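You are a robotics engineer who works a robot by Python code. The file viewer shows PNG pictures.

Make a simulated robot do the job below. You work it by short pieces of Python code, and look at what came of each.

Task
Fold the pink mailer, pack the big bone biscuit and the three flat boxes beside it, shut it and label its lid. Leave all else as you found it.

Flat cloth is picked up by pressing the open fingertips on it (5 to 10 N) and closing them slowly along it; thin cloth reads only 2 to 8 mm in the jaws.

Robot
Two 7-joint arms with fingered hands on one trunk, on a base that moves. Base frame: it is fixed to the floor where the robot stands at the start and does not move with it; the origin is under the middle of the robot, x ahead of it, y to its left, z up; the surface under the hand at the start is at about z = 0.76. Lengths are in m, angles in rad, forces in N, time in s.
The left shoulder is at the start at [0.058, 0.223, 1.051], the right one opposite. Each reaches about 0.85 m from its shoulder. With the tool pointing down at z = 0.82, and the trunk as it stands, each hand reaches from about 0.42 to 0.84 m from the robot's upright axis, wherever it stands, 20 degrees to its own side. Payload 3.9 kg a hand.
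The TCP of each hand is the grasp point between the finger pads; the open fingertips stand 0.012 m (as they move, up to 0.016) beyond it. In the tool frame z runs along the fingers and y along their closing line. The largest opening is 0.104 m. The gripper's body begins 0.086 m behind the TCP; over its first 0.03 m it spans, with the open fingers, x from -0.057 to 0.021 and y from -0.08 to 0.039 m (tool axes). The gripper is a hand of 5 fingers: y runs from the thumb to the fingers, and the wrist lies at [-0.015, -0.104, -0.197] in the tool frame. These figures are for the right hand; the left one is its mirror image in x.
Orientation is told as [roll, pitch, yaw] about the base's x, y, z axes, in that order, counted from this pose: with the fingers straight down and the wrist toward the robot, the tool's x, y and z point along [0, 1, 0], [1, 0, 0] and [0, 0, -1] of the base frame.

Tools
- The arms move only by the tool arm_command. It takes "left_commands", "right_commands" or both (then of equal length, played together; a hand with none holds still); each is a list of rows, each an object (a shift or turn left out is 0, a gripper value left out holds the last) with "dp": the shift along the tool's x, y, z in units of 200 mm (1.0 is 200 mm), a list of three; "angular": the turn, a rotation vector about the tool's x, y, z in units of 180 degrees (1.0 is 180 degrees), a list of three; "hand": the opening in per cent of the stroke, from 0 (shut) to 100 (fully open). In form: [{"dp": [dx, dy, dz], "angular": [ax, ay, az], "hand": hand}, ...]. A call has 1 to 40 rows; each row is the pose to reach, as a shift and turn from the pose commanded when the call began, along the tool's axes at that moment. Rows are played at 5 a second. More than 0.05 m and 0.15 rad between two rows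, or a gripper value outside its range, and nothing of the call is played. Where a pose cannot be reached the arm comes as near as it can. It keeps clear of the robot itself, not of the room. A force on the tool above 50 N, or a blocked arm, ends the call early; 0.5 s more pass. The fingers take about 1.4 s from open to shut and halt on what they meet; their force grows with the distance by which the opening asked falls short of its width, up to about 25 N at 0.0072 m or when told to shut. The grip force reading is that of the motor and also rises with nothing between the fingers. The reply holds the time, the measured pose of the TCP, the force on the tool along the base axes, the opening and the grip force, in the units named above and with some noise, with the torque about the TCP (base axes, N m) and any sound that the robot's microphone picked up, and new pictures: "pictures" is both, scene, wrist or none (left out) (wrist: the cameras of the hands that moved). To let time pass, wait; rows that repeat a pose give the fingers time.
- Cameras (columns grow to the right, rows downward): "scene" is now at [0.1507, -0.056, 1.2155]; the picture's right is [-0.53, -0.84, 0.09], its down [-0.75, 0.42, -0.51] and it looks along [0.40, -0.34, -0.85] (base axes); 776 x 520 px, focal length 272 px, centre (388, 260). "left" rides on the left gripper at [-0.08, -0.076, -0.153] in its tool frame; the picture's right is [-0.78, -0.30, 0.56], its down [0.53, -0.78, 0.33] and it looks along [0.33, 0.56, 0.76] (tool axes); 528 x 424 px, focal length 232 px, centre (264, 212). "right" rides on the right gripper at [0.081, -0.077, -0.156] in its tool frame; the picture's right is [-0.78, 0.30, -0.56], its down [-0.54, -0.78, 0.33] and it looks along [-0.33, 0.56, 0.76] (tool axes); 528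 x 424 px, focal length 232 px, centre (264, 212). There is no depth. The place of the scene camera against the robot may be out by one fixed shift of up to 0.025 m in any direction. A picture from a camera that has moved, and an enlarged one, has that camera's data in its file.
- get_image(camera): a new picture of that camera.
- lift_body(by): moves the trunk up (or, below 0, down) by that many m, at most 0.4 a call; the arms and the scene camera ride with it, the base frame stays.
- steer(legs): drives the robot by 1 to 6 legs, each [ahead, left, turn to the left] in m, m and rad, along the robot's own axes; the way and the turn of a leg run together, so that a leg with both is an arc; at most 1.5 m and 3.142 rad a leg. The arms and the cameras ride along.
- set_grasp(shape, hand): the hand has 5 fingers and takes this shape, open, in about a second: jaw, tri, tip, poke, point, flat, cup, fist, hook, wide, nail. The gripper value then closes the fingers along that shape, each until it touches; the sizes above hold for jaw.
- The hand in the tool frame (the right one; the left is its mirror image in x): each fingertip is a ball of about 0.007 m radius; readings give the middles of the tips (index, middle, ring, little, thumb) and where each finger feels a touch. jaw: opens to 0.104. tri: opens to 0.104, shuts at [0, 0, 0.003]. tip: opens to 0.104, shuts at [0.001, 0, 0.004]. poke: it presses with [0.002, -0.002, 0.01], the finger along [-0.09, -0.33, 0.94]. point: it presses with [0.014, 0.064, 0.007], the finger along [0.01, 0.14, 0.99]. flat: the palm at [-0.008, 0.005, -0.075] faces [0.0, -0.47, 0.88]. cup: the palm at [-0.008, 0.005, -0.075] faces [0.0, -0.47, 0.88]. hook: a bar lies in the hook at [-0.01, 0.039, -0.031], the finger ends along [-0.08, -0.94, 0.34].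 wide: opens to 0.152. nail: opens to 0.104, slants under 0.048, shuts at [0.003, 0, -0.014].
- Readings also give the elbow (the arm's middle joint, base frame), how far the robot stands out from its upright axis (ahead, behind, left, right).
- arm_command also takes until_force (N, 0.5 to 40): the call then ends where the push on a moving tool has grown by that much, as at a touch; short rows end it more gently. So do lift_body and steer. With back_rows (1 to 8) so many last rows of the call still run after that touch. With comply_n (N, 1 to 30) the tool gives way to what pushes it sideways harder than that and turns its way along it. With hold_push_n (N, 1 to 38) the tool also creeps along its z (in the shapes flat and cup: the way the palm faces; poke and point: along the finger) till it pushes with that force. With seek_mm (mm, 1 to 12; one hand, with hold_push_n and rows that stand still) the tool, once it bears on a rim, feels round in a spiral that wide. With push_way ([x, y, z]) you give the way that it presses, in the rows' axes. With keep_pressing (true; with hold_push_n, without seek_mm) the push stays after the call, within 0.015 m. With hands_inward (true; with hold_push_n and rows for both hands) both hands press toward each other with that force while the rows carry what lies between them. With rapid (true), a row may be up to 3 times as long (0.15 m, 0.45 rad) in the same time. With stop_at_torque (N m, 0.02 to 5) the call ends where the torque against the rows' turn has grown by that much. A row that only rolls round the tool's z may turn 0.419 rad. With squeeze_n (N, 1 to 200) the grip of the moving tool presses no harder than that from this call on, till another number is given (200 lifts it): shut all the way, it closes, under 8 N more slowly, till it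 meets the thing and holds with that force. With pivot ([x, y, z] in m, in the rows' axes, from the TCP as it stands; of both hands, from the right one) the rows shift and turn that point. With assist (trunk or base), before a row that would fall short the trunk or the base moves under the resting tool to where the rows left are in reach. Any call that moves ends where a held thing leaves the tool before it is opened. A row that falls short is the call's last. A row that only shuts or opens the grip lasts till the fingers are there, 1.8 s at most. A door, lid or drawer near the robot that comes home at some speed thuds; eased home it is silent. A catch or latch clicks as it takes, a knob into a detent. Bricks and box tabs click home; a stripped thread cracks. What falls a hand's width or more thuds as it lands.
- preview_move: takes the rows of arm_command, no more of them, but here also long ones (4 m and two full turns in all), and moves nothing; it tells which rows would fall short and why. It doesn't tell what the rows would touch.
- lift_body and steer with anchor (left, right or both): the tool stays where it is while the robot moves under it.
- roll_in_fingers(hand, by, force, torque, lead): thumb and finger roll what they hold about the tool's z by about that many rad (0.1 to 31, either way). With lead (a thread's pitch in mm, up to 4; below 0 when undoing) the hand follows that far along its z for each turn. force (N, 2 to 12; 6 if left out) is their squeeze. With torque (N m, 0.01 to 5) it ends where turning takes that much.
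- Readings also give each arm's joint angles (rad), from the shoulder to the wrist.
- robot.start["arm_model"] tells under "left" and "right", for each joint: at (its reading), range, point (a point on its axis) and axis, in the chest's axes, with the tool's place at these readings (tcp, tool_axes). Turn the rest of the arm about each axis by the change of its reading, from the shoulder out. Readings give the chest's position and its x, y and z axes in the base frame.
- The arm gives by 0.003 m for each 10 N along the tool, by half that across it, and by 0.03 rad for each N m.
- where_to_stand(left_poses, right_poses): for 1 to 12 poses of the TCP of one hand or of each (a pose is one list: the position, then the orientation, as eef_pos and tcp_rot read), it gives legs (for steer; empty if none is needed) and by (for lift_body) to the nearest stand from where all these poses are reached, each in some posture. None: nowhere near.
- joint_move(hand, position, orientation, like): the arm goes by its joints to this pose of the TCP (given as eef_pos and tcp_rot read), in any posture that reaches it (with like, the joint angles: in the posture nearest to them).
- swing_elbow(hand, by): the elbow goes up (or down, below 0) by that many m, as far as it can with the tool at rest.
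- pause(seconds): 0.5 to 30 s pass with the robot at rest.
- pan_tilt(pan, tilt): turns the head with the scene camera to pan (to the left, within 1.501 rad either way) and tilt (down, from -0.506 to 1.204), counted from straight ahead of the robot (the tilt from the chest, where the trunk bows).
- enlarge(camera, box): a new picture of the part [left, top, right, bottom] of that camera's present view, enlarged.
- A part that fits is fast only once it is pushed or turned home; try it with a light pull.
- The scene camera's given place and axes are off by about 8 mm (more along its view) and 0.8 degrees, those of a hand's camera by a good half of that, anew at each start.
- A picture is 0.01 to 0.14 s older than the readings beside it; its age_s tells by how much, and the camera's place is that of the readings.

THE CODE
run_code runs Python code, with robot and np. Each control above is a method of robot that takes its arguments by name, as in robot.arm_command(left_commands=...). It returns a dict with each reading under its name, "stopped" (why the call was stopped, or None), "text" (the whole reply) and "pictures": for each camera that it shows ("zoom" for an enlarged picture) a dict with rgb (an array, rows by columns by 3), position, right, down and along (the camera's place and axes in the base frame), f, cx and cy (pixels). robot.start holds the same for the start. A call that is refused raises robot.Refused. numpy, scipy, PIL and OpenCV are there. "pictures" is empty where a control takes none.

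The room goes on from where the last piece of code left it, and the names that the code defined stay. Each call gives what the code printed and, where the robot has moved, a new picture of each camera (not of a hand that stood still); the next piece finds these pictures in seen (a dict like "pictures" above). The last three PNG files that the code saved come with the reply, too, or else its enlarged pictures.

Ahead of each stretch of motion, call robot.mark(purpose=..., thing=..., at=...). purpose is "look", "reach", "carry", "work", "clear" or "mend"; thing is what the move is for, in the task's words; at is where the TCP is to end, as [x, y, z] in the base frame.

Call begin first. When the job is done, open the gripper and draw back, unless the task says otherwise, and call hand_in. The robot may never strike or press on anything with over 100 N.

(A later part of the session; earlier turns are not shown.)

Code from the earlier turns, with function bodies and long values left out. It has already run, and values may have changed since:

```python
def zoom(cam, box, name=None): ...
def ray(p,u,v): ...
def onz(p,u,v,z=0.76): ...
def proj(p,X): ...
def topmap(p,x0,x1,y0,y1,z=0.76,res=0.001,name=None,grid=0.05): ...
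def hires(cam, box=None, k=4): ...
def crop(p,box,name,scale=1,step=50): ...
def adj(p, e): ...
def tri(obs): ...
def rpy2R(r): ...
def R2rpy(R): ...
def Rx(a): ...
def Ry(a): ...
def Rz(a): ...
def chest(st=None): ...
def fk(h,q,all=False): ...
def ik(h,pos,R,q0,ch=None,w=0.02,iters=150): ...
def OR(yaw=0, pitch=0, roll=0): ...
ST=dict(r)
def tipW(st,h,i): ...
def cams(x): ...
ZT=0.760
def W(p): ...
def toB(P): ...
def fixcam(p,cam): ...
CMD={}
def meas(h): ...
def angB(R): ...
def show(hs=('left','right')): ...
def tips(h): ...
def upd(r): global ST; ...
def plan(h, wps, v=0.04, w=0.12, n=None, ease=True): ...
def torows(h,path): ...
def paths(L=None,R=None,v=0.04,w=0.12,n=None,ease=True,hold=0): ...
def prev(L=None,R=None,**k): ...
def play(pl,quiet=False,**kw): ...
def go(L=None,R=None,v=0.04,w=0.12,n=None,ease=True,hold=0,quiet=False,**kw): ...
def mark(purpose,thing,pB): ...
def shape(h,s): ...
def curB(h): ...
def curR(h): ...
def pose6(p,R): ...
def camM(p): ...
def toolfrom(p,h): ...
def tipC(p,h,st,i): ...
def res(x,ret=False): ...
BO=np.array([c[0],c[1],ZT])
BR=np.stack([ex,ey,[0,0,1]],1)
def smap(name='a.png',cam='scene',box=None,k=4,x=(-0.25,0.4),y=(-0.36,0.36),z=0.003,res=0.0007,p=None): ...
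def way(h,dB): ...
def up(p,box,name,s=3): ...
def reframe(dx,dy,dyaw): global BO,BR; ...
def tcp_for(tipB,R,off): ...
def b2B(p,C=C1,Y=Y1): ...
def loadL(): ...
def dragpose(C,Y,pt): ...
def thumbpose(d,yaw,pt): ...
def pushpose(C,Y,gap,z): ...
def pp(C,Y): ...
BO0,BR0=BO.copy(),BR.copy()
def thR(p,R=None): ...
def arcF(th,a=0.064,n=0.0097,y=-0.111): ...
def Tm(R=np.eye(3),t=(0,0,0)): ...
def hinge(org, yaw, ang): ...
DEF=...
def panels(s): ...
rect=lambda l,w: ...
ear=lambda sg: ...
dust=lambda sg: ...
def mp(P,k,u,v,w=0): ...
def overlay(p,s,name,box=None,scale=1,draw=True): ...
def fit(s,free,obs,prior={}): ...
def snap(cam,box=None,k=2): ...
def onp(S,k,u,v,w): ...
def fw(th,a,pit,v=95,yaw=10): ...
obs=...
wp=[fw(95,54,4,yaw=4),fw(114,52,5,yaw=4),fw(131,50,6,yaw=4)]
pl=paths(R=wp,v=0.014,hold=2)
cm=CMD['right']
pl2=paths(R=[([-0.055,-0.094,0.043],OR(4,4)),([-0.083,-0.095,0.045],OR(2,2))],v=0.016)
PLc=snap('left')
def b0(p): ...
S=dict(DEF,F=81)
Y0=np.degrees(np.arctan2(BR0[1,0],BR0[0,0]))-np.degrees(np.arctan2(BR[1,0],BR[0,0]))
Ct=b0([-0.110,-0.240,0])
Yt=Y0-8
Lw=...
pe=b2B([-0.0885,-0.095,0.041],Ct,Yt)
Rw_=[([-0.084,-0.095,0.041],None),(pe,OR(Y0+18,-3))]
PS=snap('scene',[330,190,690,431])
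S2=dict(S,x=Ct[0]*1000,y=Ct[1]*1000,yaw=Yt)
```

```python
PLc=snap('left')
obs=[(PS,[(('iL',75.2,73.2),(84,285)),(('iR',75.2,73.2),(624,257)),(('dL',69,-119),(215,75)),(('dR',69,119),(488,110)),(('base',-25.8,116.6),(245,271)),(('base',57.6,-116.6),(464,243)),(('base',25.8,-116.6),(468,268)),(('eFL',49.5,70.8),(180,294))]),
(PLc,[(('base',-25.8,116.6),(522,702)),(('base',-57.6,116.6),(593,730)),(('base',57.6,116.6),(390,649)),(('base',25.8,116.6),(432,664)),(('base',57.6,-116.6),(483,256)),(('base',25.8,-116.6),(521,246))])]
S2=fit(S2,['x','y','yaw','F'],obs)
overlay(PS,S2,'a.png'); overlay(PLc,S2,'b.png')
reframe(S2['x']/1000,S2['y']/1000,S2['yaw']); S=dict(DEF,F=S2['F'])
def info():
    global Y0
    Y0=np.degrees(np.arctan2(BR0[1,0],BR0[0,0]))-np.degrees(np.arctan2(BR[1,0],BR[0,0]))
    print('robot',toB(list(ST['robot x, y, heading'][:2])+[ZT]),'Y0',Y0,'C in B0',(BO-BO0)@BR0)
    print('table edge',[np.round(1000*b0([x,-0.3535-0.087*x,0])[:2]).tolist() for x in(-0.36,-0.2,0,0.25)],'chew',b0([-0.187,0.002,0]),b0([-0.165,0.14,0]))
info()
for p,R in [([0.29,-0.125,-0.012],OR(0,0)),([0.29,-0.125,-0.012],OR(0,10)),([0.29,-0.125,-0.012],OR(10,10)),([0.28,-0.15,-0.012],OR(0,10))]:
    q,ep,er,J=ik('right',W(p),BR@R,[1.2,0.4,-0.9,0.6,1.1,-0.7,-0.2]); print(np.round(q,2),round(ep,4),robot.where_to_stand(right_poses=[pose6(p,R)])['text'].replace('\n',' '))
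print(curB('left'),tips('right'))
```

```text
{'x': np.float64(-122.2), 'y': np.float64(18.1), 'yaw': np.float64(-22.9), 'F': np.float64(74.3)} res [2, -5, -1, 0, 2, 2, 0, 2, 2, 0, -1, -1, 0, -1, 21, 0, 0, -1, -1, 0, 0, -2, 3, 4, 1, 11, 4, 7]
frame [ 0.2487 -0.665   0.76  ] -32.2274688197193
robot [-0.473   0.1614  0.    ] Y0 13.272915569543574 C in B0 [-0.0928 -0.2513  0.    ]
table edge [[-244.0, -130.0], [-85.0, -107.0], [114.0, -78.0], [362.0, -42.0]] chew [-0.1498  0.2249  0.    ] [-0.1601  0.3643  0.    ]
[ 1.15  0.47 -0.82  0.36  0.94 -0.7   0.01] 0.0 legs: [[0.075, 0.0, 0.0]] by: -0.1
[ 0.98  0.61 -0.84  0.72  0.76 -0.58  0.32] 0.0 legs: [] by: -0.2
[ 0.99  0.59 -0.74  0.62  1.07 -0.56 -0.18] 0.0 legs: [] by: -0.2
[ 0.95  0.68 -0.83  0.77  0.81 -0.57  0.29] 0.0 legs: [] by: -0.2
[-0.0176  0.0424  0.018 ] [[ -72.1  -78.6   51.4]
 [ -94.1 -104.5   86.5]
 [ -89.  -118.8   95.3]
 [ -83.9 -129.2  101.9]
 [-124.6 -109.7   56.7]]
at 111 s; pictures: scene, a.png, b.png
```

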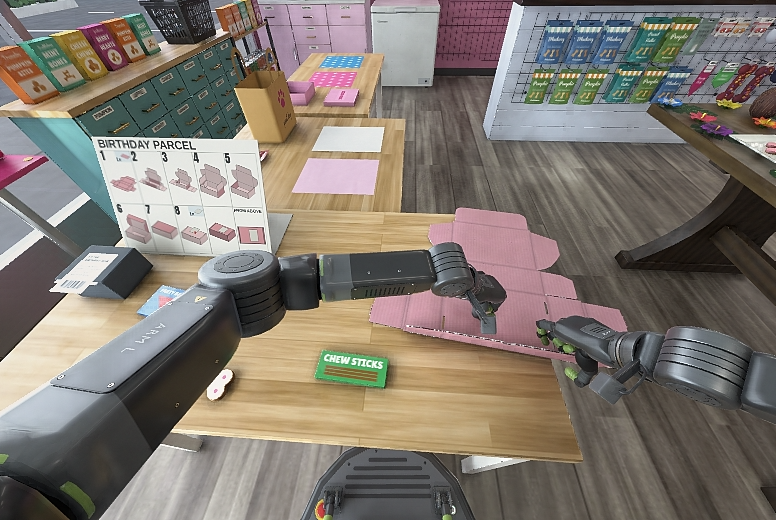

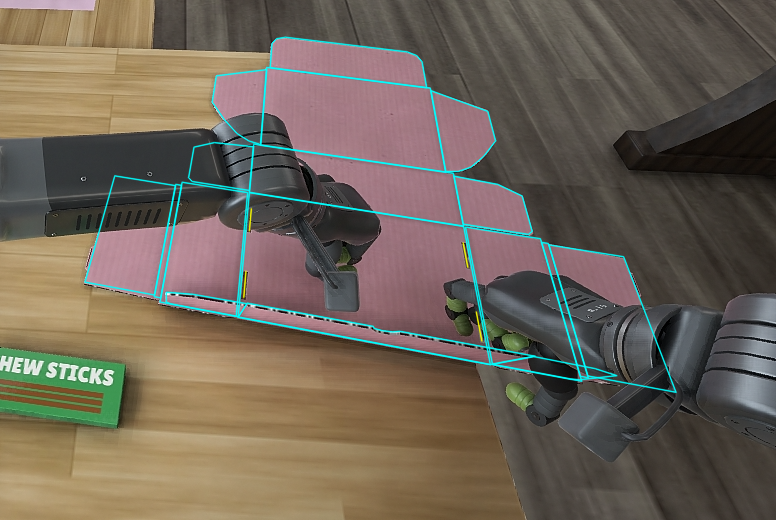

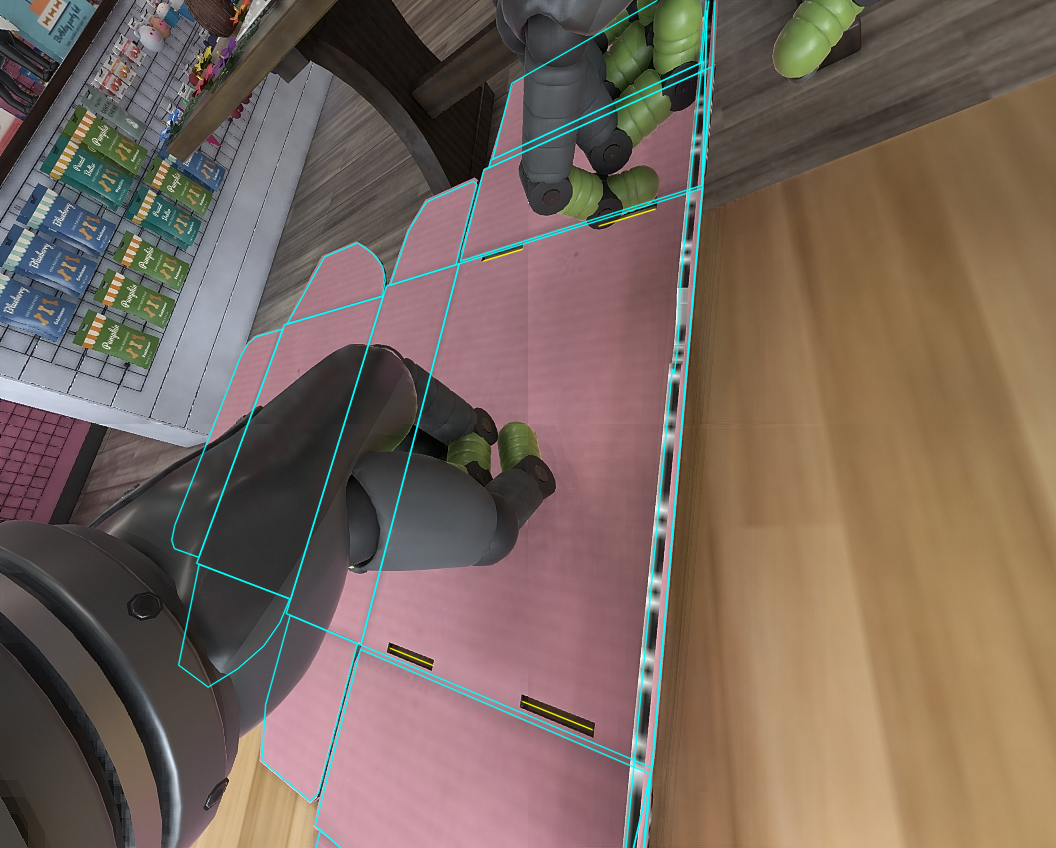

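```python
Rw_=[(curB('right')+[0.010,0.002,0.012],None),(curB('right')+[0.035,0.0,0.06],OR(25,0)),([0.15,-0.128,0.075],OR(8,4),70),([0.29,-0.134,0.035],OR(0,6),100)]
Lw=[([-0.005,0.03,-0.002],OR(-60,0))]
prev(L=Lw,R=Rw_)
mark('reach','pink mailer lid and back wall',Rw_[-1][0])
go(L=Lw,R=Rw_)
shape('right','hook')
mark('work','pink mailer base, hold down',[-0.005,0.03,-0.011])
go(L=[(None,None)],n=5,hold_push_n=16,keep_pressing=True,push_way=[0,0,1])
print(tips('right'))
PS=snap('scene',[330,170,690,411]); PRc=snap('right')
overlay(PS,S,'a.png'); overlay(PRc,S,'b.png')
```

```text
rows [14, 14] every row is in reach
left fingertips at the last pose, as now bent (base frame): [[0.255, -0.631, 0.816], [0.271, -0.629, 0.816], [0.287, -0.627, 0.821], [0.299, -0.627, 0.824], [0.241, -0.652, 0.777]]
right fingertips at the last pose, as now bent (base frame): [[0.448, -0.948, 0.809], [0.41, -0.936, 0.838], [0.399, -0.948, 0.846], [0.391, -0.956, 0.853], [0.396, -0.915, 0.804]]
t 114.7 stopped: None
left B [-6.  30.5 -2.3] ypr [-59.9  -0.3  -0.4] err [-1.   0.5 -0.3] F [-0.3 -0.1 -0.2] gap 0.0001 ff 0.0 q [ 1.19 -0.12 -1.6   1.16  1.1  -0.78  0.09] elb [-0.19  0.39  0.25]
right B [ 290.7 -135.1   29.6] ypr [0.1 5.8 0.1] err [ 0.7 -1.1 -5.4] F [ 0.1 -0.1 -0.2] gap 0.0932 ff 0.0 q [ 1.47  0.73 -1.94  0.8   1.43 -0.44  0.55] elb [-0.11 -0.2   0.34]
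  > left joints allow a turn about the tool's z of: [0.698, -1.222]
  > right joints allow a turn about the tool's z of: [0.0, 0.0]
right hook None [[8.0, 36.0, -15.0], [-10.0, 39.0, -8.0], [-28.0, 32.0, -15.0], [-48.0, 23.0, -30.0], [49.0, 49.0, -42.0]] 0.0401
t 118.2 stopped: None
left B [ -3.8  32.3 -11.5] ypr [-59.9   0.7  -0.7] err [0. 0. 0.] F [-2.7  6.1 15.6] gap 0.0961 ff 0.1 q [ 1.16 -0.13 -1.6   1.13  1.11 -0.75  0.05] elb [-0.2   0.39  0.24]
  > left_mean force: [0.22, 4.22, 10.29]
  > left_still pressing with: 16
  > left_touch: [-, -, -, -, [-0.0151, 0.0182, -0.0138]]
  > right_mean force: [-0.01, 0.08, -0.05]
  > left joints allow a turn about the tool's z of: [0.698, -1.047]
[[ 321.4 -125.7   49.6]
 [ 325.7 -143.9   44.6]
 [ 319.  -162.4   49. ]
 [ 309.  -180.7   63. ]
 [ 334.   -84.4   76.7]]
at 118 s; pictures: scene, right, left, a.png, b.png
```

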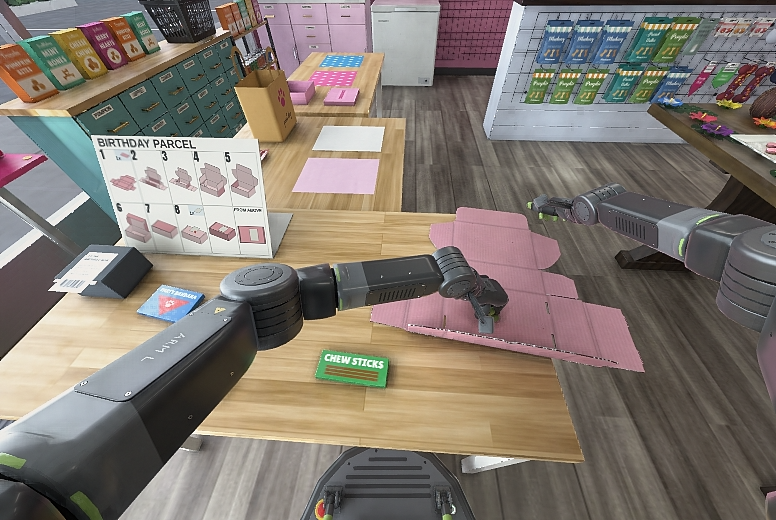

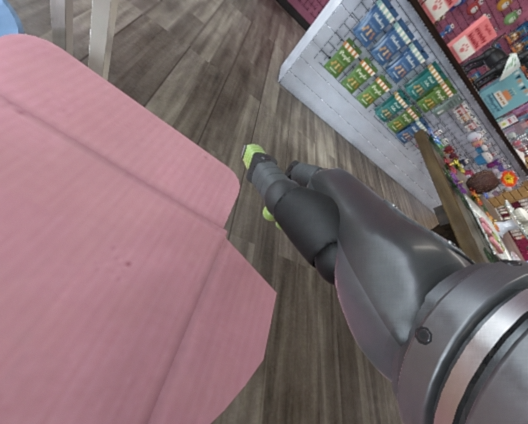

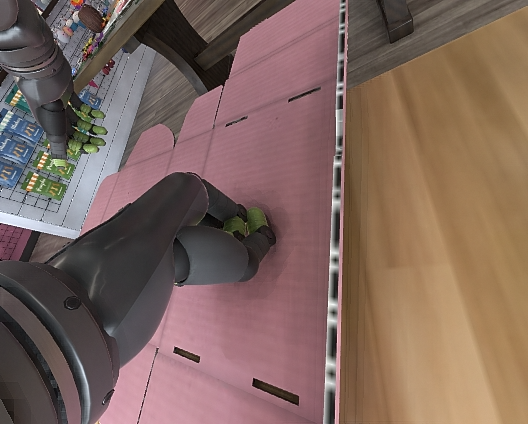

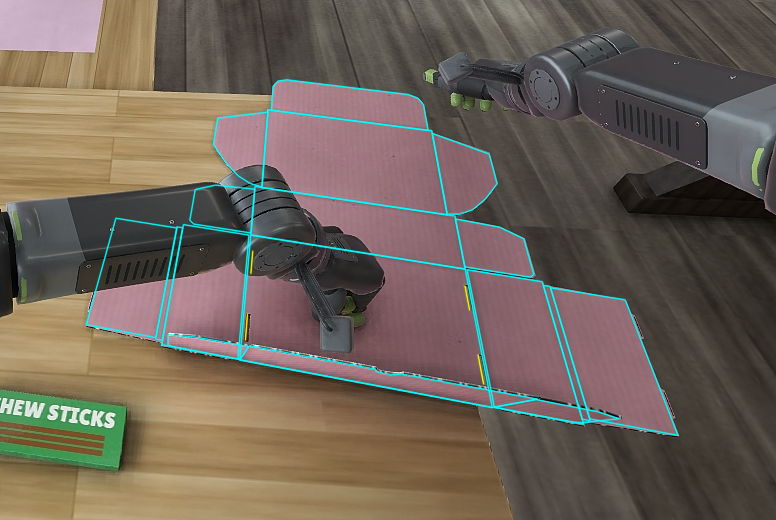

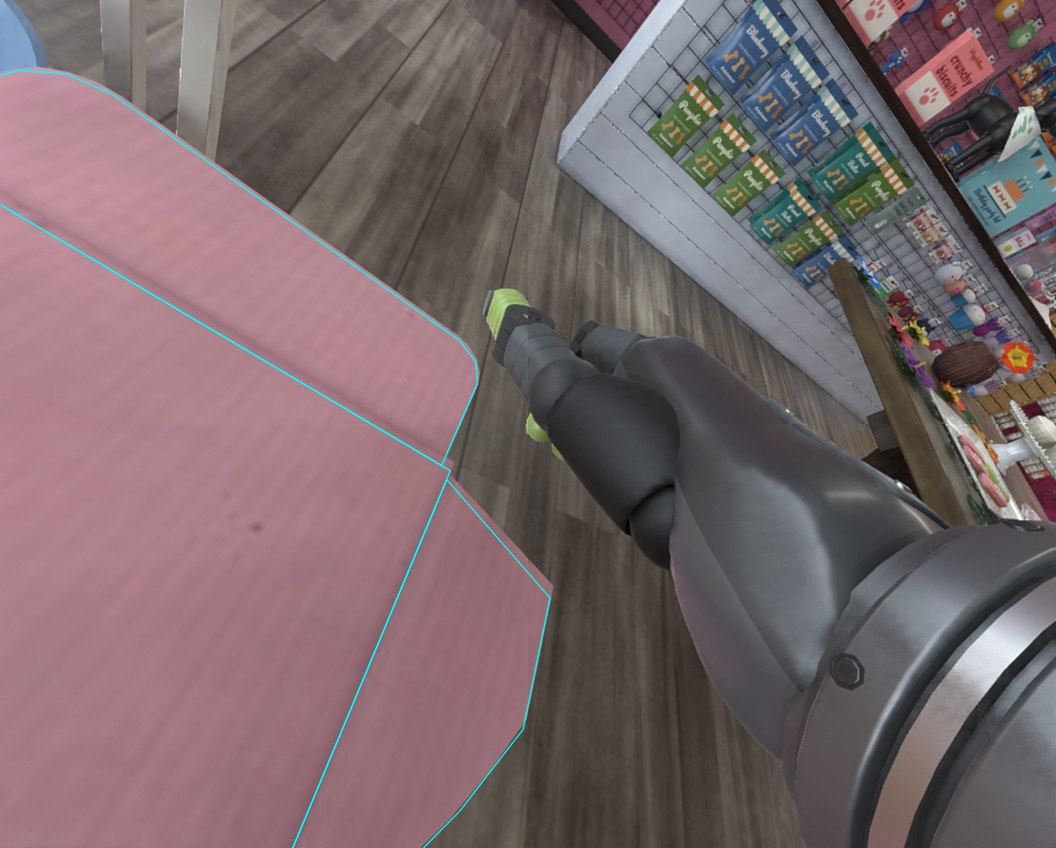

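```python
HK=np.array(ST['right_fingertips'][0])
def hk(B,lid,dR,pit,v=124,w=-13,u=35,rl=20,yaw=0):
    R=OR(yaw,pit,rl); return (tcp_for(onp(dict(B=B,lid=lid,dR=dR),'dR',u,v,w),R,HK),R)
print(OR(0,0,20)@[0.049,0.049,-0.042],OR(0,0,20)@HK)
pre=[hk(0,0,0,9,v=152,w=8),hk(0,0,0,10,v=150,w=-16),hk(0,0,0,10,v=126,w=-17)]
lift=[hk(0,0,0,10,v=124,w=-13),hk(8,8,4,6),hk(20,17,9,0,w=-12),hk(40,18,10,-6,w=-10),hk(62,18,10,-11,w=-9),hk(85,18,10,-14,w=-9)]
prev(R=pre+lift,v=0.025);
for p,R in pre+lift: print(np.round(p*1000),np.round(1000*(p+R@[0.049,0.049,-0.042])))
```

```text
[0.049  0.0317 0.0562] [0.033  0.0022 0.0175]
rows [24] every row is in reach
right fingertips at the last pose, as now bent (base frame): [[0.223, -0.824, 0.96], [0.216, -0.837, 0.947], [0.2, -0.85, 0.948], [0.182, -0.866, 0.958], [0.259, -0.811, 0.993]]
[ 281. -149.  -12.] [ 320. -117.   51.]
[ 279. -149.  -37.] [ 318. -117.   27.]
[ 255. -149.  -38.] [ 294. -117.   26.]
[ 253. -149.  -34.] [ 292. -117.   30.]
[ 249. -150.   16.] [ 292. -118.   77.]
[ 224. -150.   81.] [ 273. -119.  137.]
[ 174. -150.  142.] [ 229. -119.  193.]
[ 106. -150.  182.] [ 164. -118.  228.]
[  26. -150.  193.] [  87. -118.  235.]
at 118 s; pictures: scene
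```

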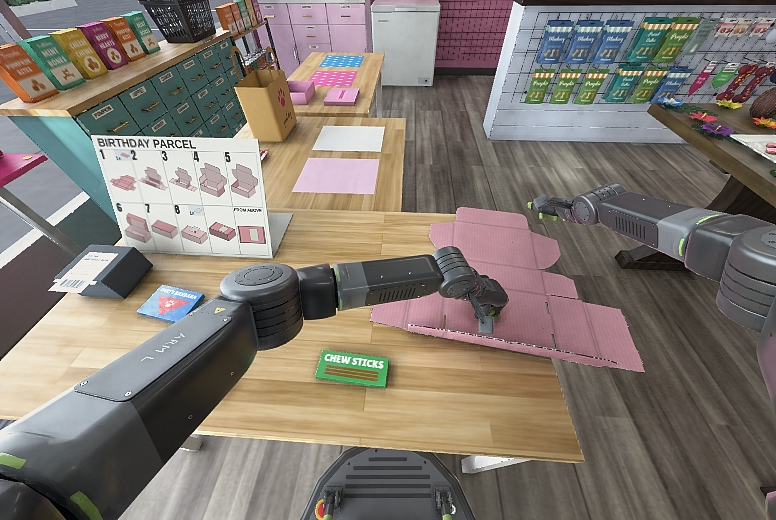

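```python
mark('reach','pink mailer lid and back wall',pre[-1][0])
go(R=pre,v=0.016,quiet=True); print(tips('right')[[0,1,4]],ST.get('right_touch'))
mark('work','pink mailer back wall',lift[-1][0])
go(R=lift[:3],v=0.018)
PS=snap('scene',[330,130,690,371]); PLc=snap('left')
S2=dict(S,B=20,lid=17,dR=9)
overlay(PS,S2,'a.png'); overlay(PLc,S2,'b.png',box=[0,0,700,600])
```

```text
[[ 285.3 -147.7  -16.5]
 [ 290.9 -163.   -26.8]
 [ 294.1 -117.6   23.7]] [None, None, None, None, [-0.0026, -0.0259, -0.0058]]
t 123.3 stopped: None
right B [ 225.  -152.1   78.7] ypr [-0.1 -0.1 19.7] err [ 1.3 -1.6 -2.4] F [ 0.1  0.4 -2.5] gap 0.0401 ff 0.1 q [ 1.42  1.04 -1.66  1.07  1.83 -0.58  0.22] elb [-0.17 -0.28  0.35]
  > left_still pressing with: 16
  > left_touch: [-, -, -, -, [-0.0147, 0.0166, -0.0128]]
  > right_touch: [[0.0102, 0.0289, -0.0213], -, -, -, -]
  > right joints allow a turn about the tool's z of: [1.571, -0.698]
at 123 s; pictures: scene, right, a.png, b.png
```

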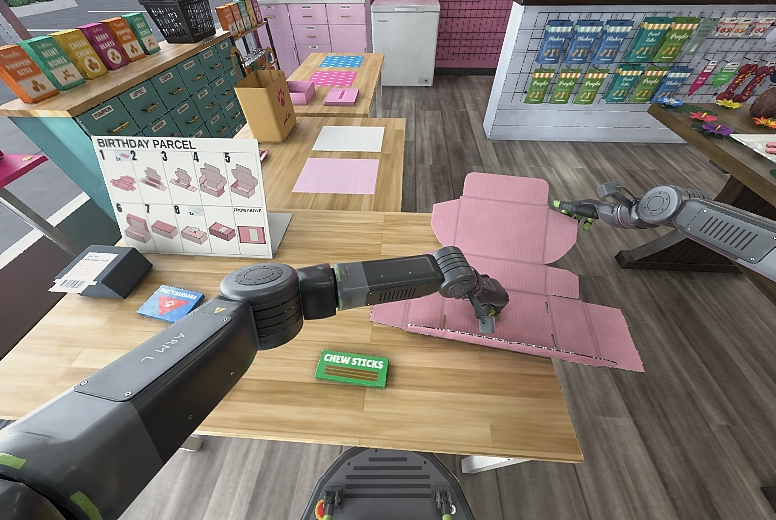

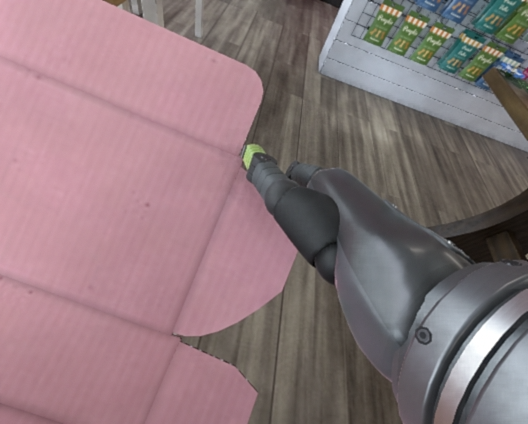

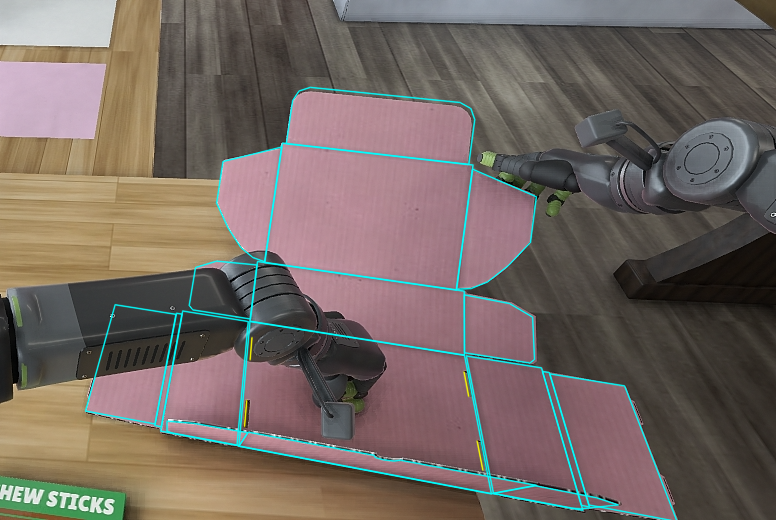

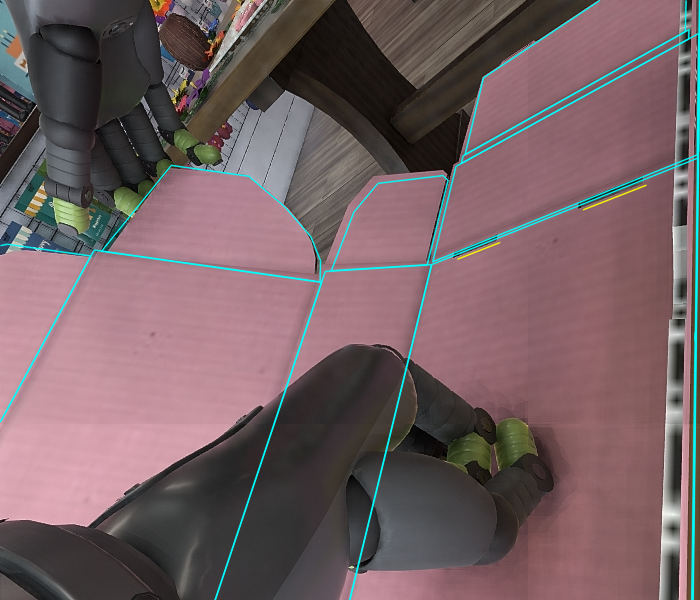

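```python
def upd(r):
    global ST
    ST={**{k:v for k,v in ST.items() if k!='stopped' and 'touch' not in k and 'mean' not in k},**r}
    return r
go(R=lift[3:],v=0.025,hold=1)
PS=snap('scene',[330,110,720,371]); PLc=snap('left')
S2=dict(S,B=87,lid=15,dR=10,F=76.5)
overlay(PS,S2,'a.png'); overlay(PLc,S2,'b.png')
```

```text
t 127.0 stopped: None
right B [  27.2 -149.8  191. ] ypr [ -0.1 -14.1  20.2] err [ 1.5  0.3 -1.6] F [-0.  -0.1 -0.4] gap 0.0401 ff 0.0 q [ 1.68  1.55 -1.62  1.86  1.61 -1.07  0.67] elb [-0.3  -0.36  0.39]
  > left_still pressing with: 16
  > left_touch: [-, -, -, -, [-0.0153, 0.0159, -0.0121]]
  > right_touch: [-, -, [-0.0294, 0.0256, -0.009], -, -]
  > right joints allow a turn about the tool's z of: [2.793, -2.269]
at 127 s; pictures: scene, right, a.png, b.png
```

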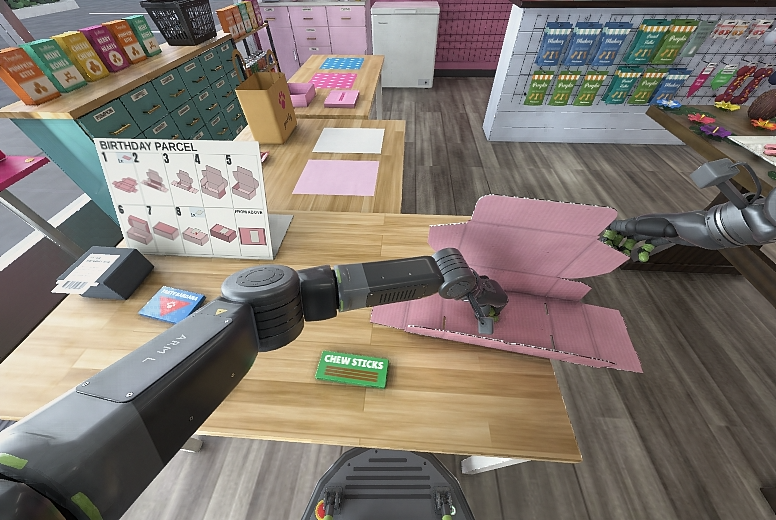

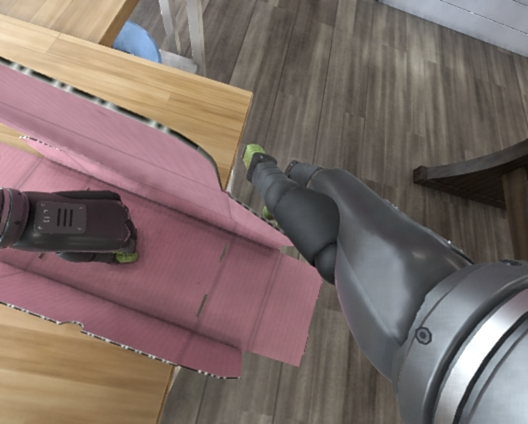

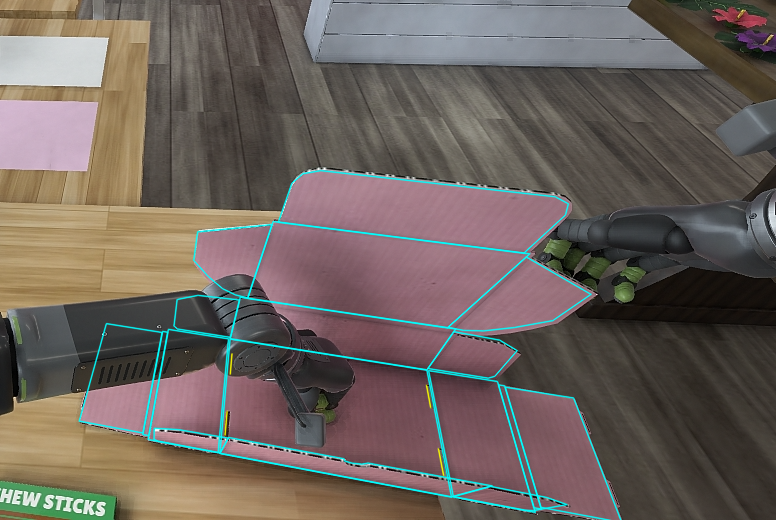

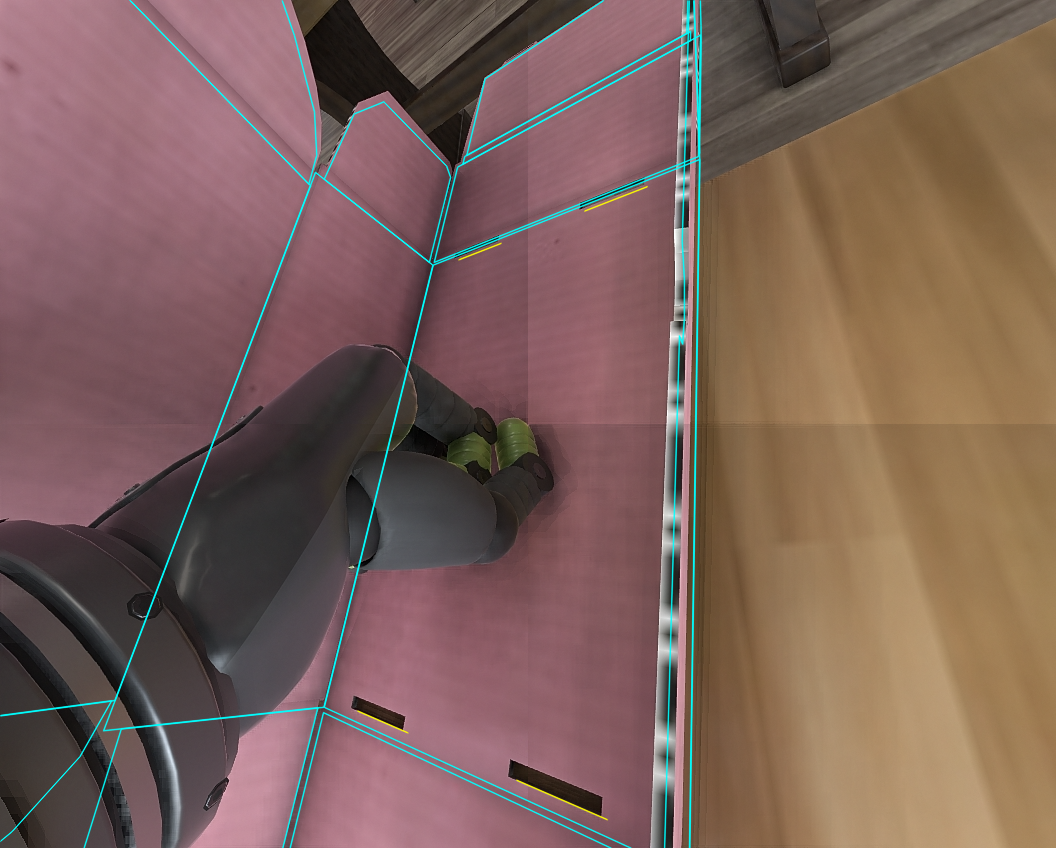

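```python
mark('work','pink mailer back wall, ease off',hk(56,3,3,-8,w=-9,v=122)[0])
go(R=[hk(70,10,6,-11,w=-9,v=122),hk(56,3,3,-8,w=-9,v=122)],v=0.03)
CMD['left']=meas('left')
Lw=[(curB('left')+[0,0.01,0.022],None),([-0.008,0.15,0.02],None),([-0.008,0.21,-0.003],OR(-60,0))]
mark('reach','pink mailer left flap, hold down',Lw[-1][0])
go(L=Lw,quiet=True)
go(L=[(None,None)],n=5,hold_push_n=20,keep_pressing=True,push_way=[0,0,1])
PS=snap('scene',[330,110,720,371]); S2=dict(S,B=56,lid=3,dR=3,F=77); overlay(PS,S2,'a.png')
push=[hk(75,12,9,-12,w=-9,v=120),hk(98,14,10,-17,w=-9,v=119),hk(121,16,11,-22,w=-9,v=118)]
prev(R=push,v=0.025);
```

```text
t 129.1 stopped: None
right B [ 159.2 -148.6  152.2] ypr [-0.  -8.6 19.9] err [ 1.3  0.9 -3.1] F [0.4 0.1 0.5] gap 0.0399 ff 0.1 q [ 1.63  1.21 -1.71  1.36  1.71 -0.86  0.45] elb [-0.2  -0.32  0.39]
  > left_still pressing with: 16
  > left_touch: [-, -, -, -, [-0.0163, 0.0159, -0.0131]]
  > right joints allow a turn about the tool's z of: [1.92, -1.222]
t 132.4 stopped: None
left B [-11.4 210.3 -11.8] ypr [-60.2   0.2   0.1] err [0. 0. 0.] F [-4.9  6.8 19.4] gap 0.0959 ff 0.0 q [ 1.17  0.36 -1.56  1.48  1.24 -0.74 -0.16] elb [-0.24  0.54  0.25]
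  > left_mean force: [-0.92, 6.0, 15.14]
  > left_still pressing with: 20
  > left_touch: [-, -, -, -, [-0.016, 0.0175, -0.0139]]
  > right_mean force: [0.23, -0.12, 0.01]
  > left joints allow a turn about the tool's z of: [1.571, -2.793]
rows [13] every row is in reach
right fingertips at the last pose, as now bent (base frame): [[0.132, -0.767, 0.91], [0.124, -0.779, 0.898], [0.109, -0.791, 0.898], [0.092, -0.808, 0.91], [0.172, -0.756, 0.939]]
at 132 s; pictures: scene, right, left, a.png
```

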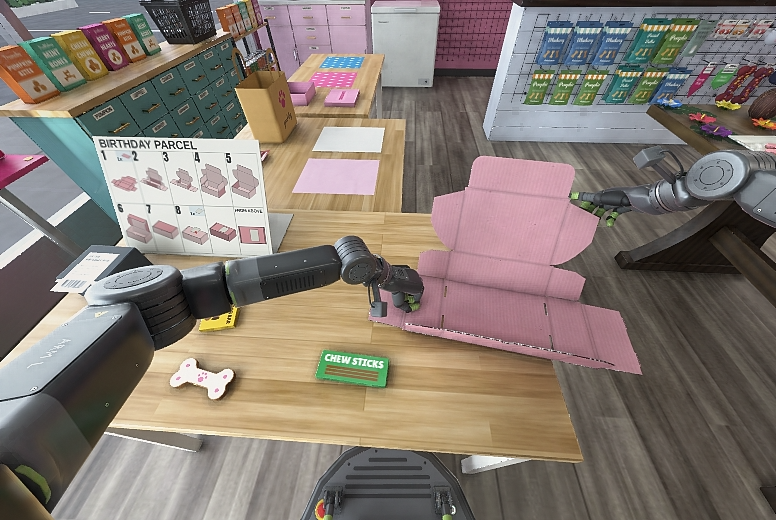

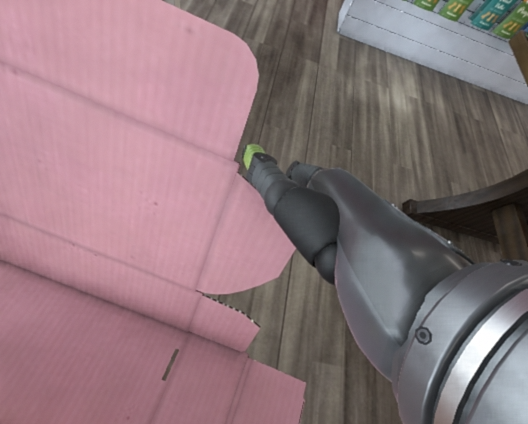

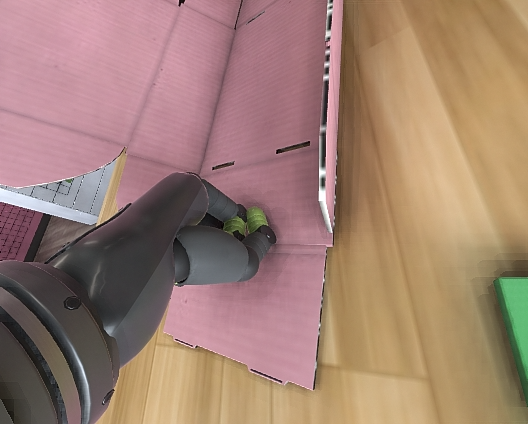

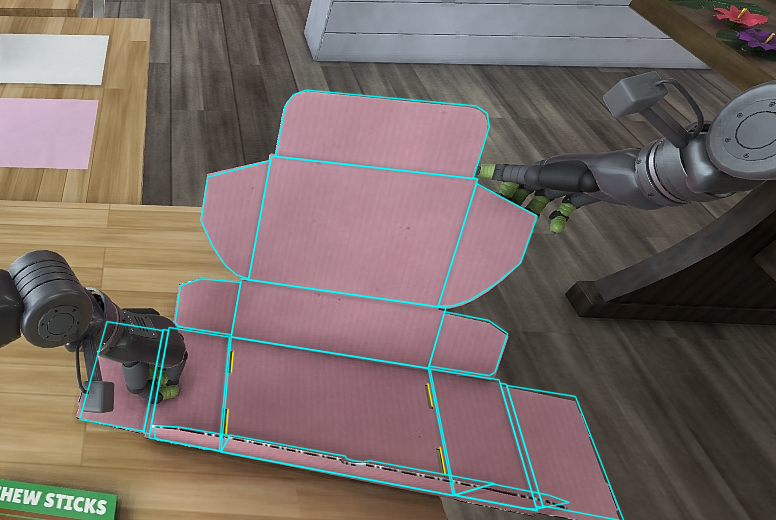

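```python
mark('work','pink mailer back wall',push[-1][0])
go(R=push,v=0.025,hold=2)
PS=snap('scene',[330,150,720,411]); PLc=snap('left'); S2=dict(S,B=121,lid=16,dR=11,F=77); overlay(PS,S2,'a.png'); overlay(PLc,S2,'b.png')
```

```text
t 136.5 stopped: None
right B [ -81.3 -151.5  147.2] ypr [ -0. -22.  20.] err [ 0.6 -1.4 -0.3] F [ 1.7 -0.7  0.9] gap 0.0396 ff 0.1 q [ 1.6   1.76 -1.65  2.13  1.61 -1.09  0.72] elb [-0.37 -0.38  0.38]
  > left_mean force: [0.26, 1.43, 19.2]
  > left_still pressing with: 20
  > left_touch: [-, -, -, -, [-0.0143, 0.0154, -0.0137]]
  > right_mean force: [0.81, -0.79, 0.56]
  > right_touch: [-, [-0.0156, 0.0322, -0.0029], -, -, -]
  > right joints allow a turn about the tool's z of: [2.618, -3.316]
at 137 s; pictures: scene, right, a.png, b.png
```

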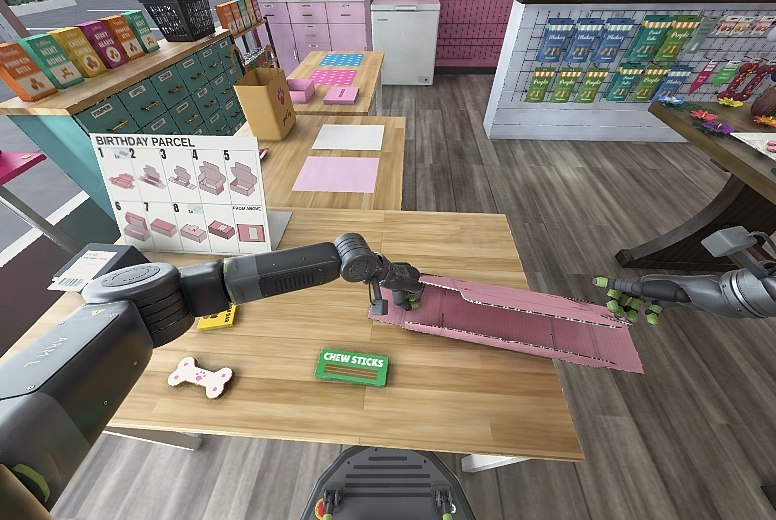

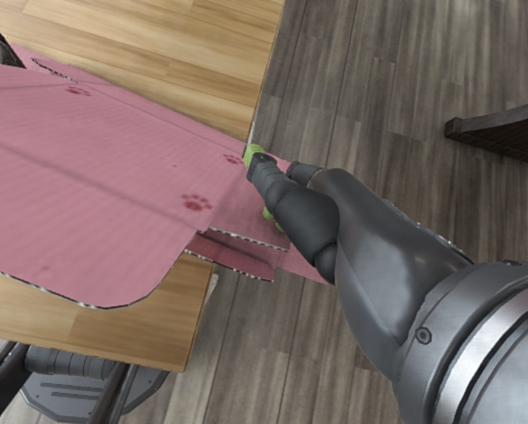

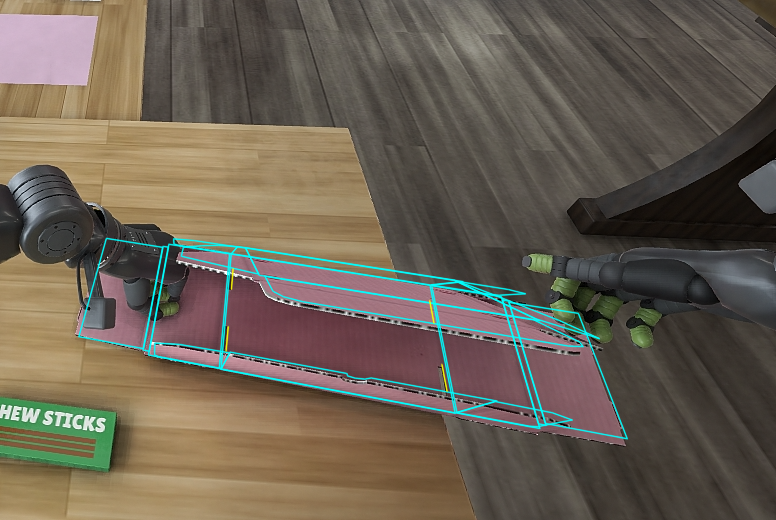

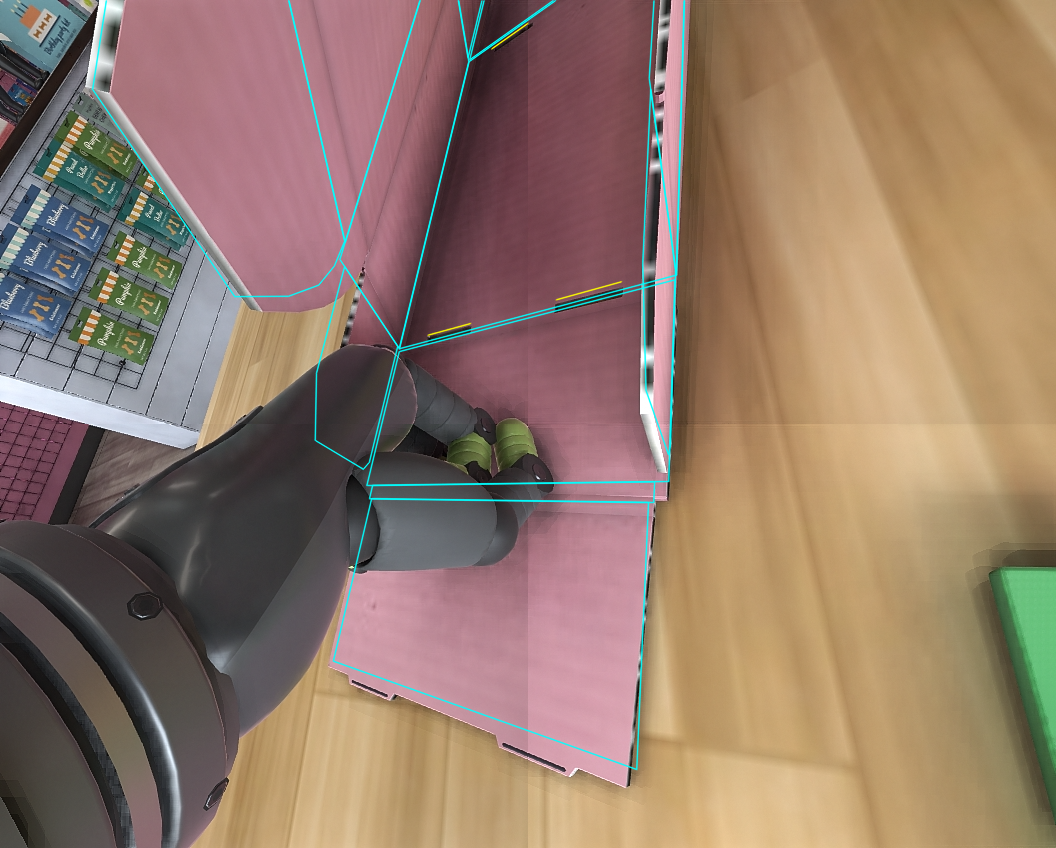

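```python
mark('clear','pink mailer back wall',hk(72,0,0,-12,w=-10,v=120)[0])
go(R=[hk(100,9,6,-17,w=-9,v=119),hk(84,3,3,-14,w=-9,v=120),hk(70,0,0,-12,w=-10,v=120)],v=0.028)
PS=snap('scene',[330,110,720,371]); PLc=snap('left'); S2=dict(S,B=80,lid=2,dR=1,F=77,y=2); overlay(PS,S2,'a.png'); overlay(PLc,S2,'b.png')
```

```text
t 139.1 stopped: None
right B [ 122.4 -149.5  172.7] ypr [ -0.1 -12.1  20.1] err [ 0.8 -0.4 -2.1] F [0.  0.1 0.4] gap 0.0396 ff 0.1 q [ 1.63  1.3  -1.6   1.5   1.66 -1.01  0.54] elb [-0.23 -0.33  0.38]
  > left_still pressing with: 20
  > left_touch: [-, -, -, -, [-0.0151, 0.0163, -0.0114]]
  > right joints allow a turn about the tool's z of: [2.094, -1.571]
at 139 s; pictures: scene, right, a.png, b.png
```

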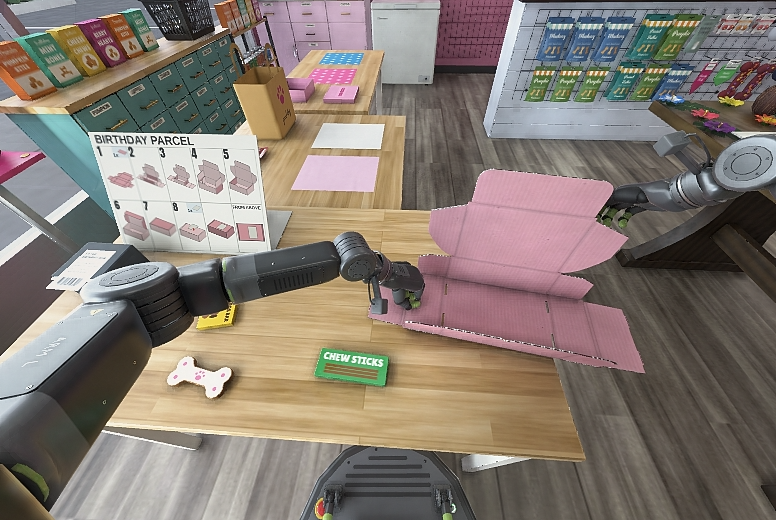

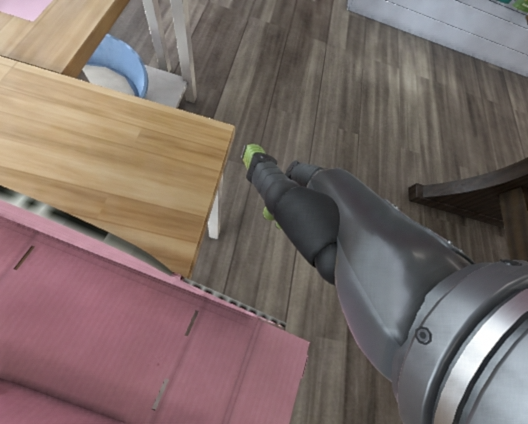

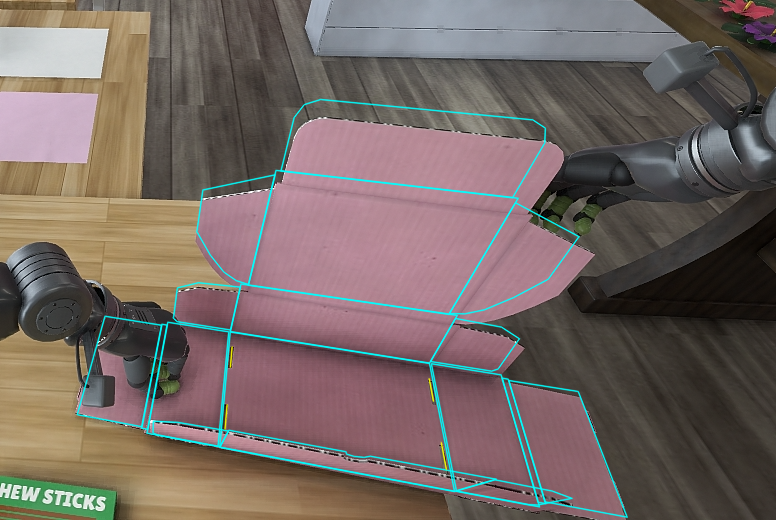

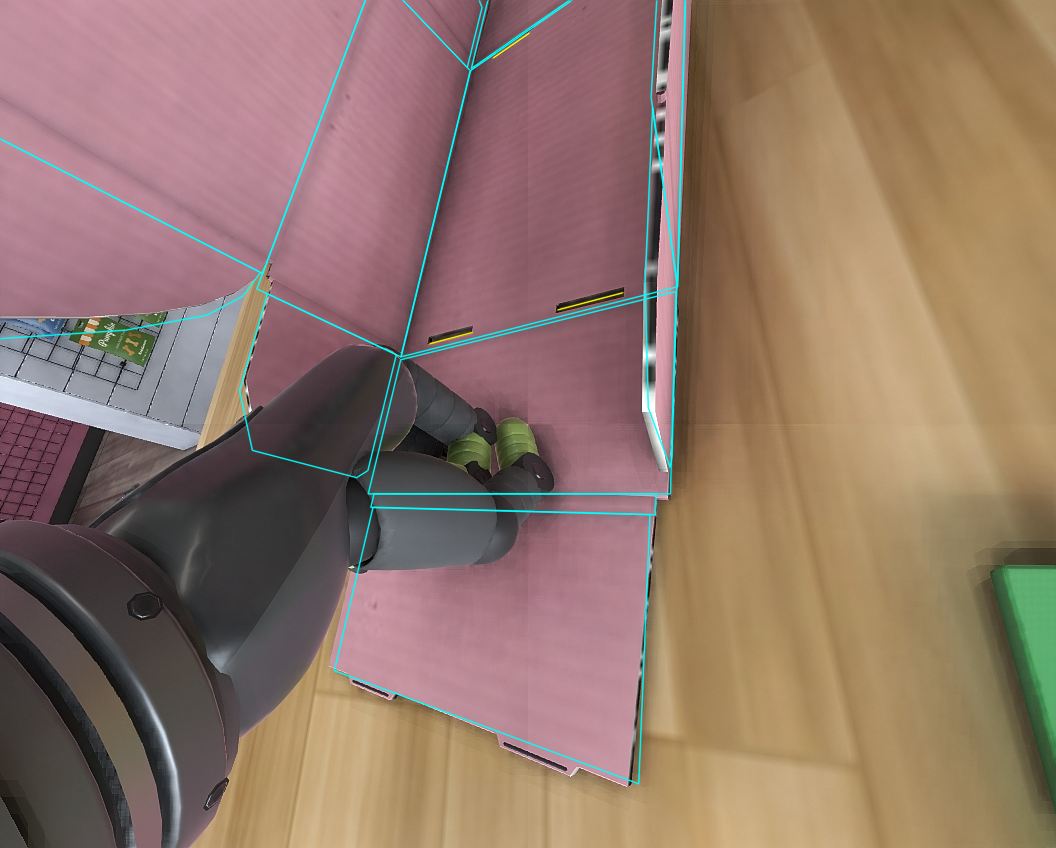

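```python
obs=[(PS,[(('iR',75.2,73.2),(579,394)),(('dL',69,-119),(201,199)),(('dR',69,119),(594,254)),(('lid',151,111.8),(274,181)),(('lid',151,-111.8),(531,213)),(('eBR',74,58.2),(523,348)),(('base',57.6,-116.6),(429,379)),(('base',-57.6,-116.6),(445,473)),(('base',57.6,116.6),(231,345)),(('base',-57.6,116.6),(225,431)),(('iL',75.2,73.2),(76,412)),(('eFR',74,-58.2),(571,502))]),
(PLc,[(('base',-25.8,116.6),(556,309)),(('base',-57.6,116.6),(623,293)),(('base',57.6,116.6),(429,341)),(('base',25.8,116.6),(471,330)),(('iL',75.2,73.2),(628,785)),(('iL',75.2,-73.2),(330,666)),(('eBL',49.5,-70.8),(243,383)),(('eFL',49.5,70.8),(643,411))])]
S2=fit(S2,['x','y','yaw','F','B','lid'],obs)
reframe(S2['x']/1000,S2['y']/1000,S2['yaw']); S=dict(DEF,F=S2['F'],B=S2['B'],lid=S2['lid']); info()
PT=np.array([0.014,0.063,0.0])
def pt(p,R): return (tcp_for(p,R,PT),R)
def earB(ang,b,a=42,w=-9.3,yaw=60,pit=15): return pt(onp(dict(S,eBR=ang),'eBR',b,a,w),OR(yaw,pit))
def earF(ang,b,a=42,w=-9.3,yaw=75,pit=20): return pt(onp(dict(S,eFR=ang),'eFR',b,-a,w),OR(yaw,pit))
for ang in(0,60,120): print(onp(dict(S,eBR=ang),'eBR',58,42,-9),onp(dict(S,eFR=ang),'eFR',50,-42,-9))
out=[(curB('right')+[0.01,-0.07,-0.01],OR(10,-5,15)),pt([0.115,-0.225,0.085],OR(50,15))]
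eb=[earB(0,60,w=-18),earB(0,58),earB(30,57),earB(60,56),earB(90,55),earB(108,55),earB(124,55)]
prev(R=out+eb);
```

```text
{'x': np.float64(-1.4), 'y': np.float64(2.1), 'yaw': np.float64(-0.9), 'F': np.float64(76.3), 'B': np.float64(86.2), 'lid': np.float64(1.3)} res [4, 4, 3, 1, -6, -2, 7, 2, -4, 3, 1, -3, 2, 3, 2, -1, 3, 2, -2, -4, 2, 0, 2, 3, 1, 5, -3, 4, 0, 3, 2, 4, -1, 0, 2, 1, 4, 4, -1, -263]
frame [ 0.2486 -0.6625  0.76  ] -33.167093326457575
robot [-0.4742  0.1516  0.    ] Y0 14.21254007628185 C in B0 [-0.0937 -0.249   0.    ]
table edge [[-240.0, -136.0], [-82.0, -111.0], [116.0, -78.0], [364.0, -38.0]] chew [-0.1521  0.2204  0.    ] [-0.1646  0.3596  0.    ]
[ 0.0921 -0.1785  0.0436] [-0.099  -0.1705  0.041 ]
[ 0.0375 -0.1573  0.0473] [-0.0526 -0.1533  0.0523]
[ 0.0285 -0.0993  0.0479] [-0.0438 -0.1033  0.0544]
rows [17] every row is in reach
right fingertips at the last pose, as now bent (base frame): [[0.196, -0.782, 0.813], [0.209, -0.796, 0.809], [0.21, -0.815, 0.813], [0.208, -0.838, 0.825], [0.185, -0.742, 0.842]]
at 139 s; pictures: scene
```

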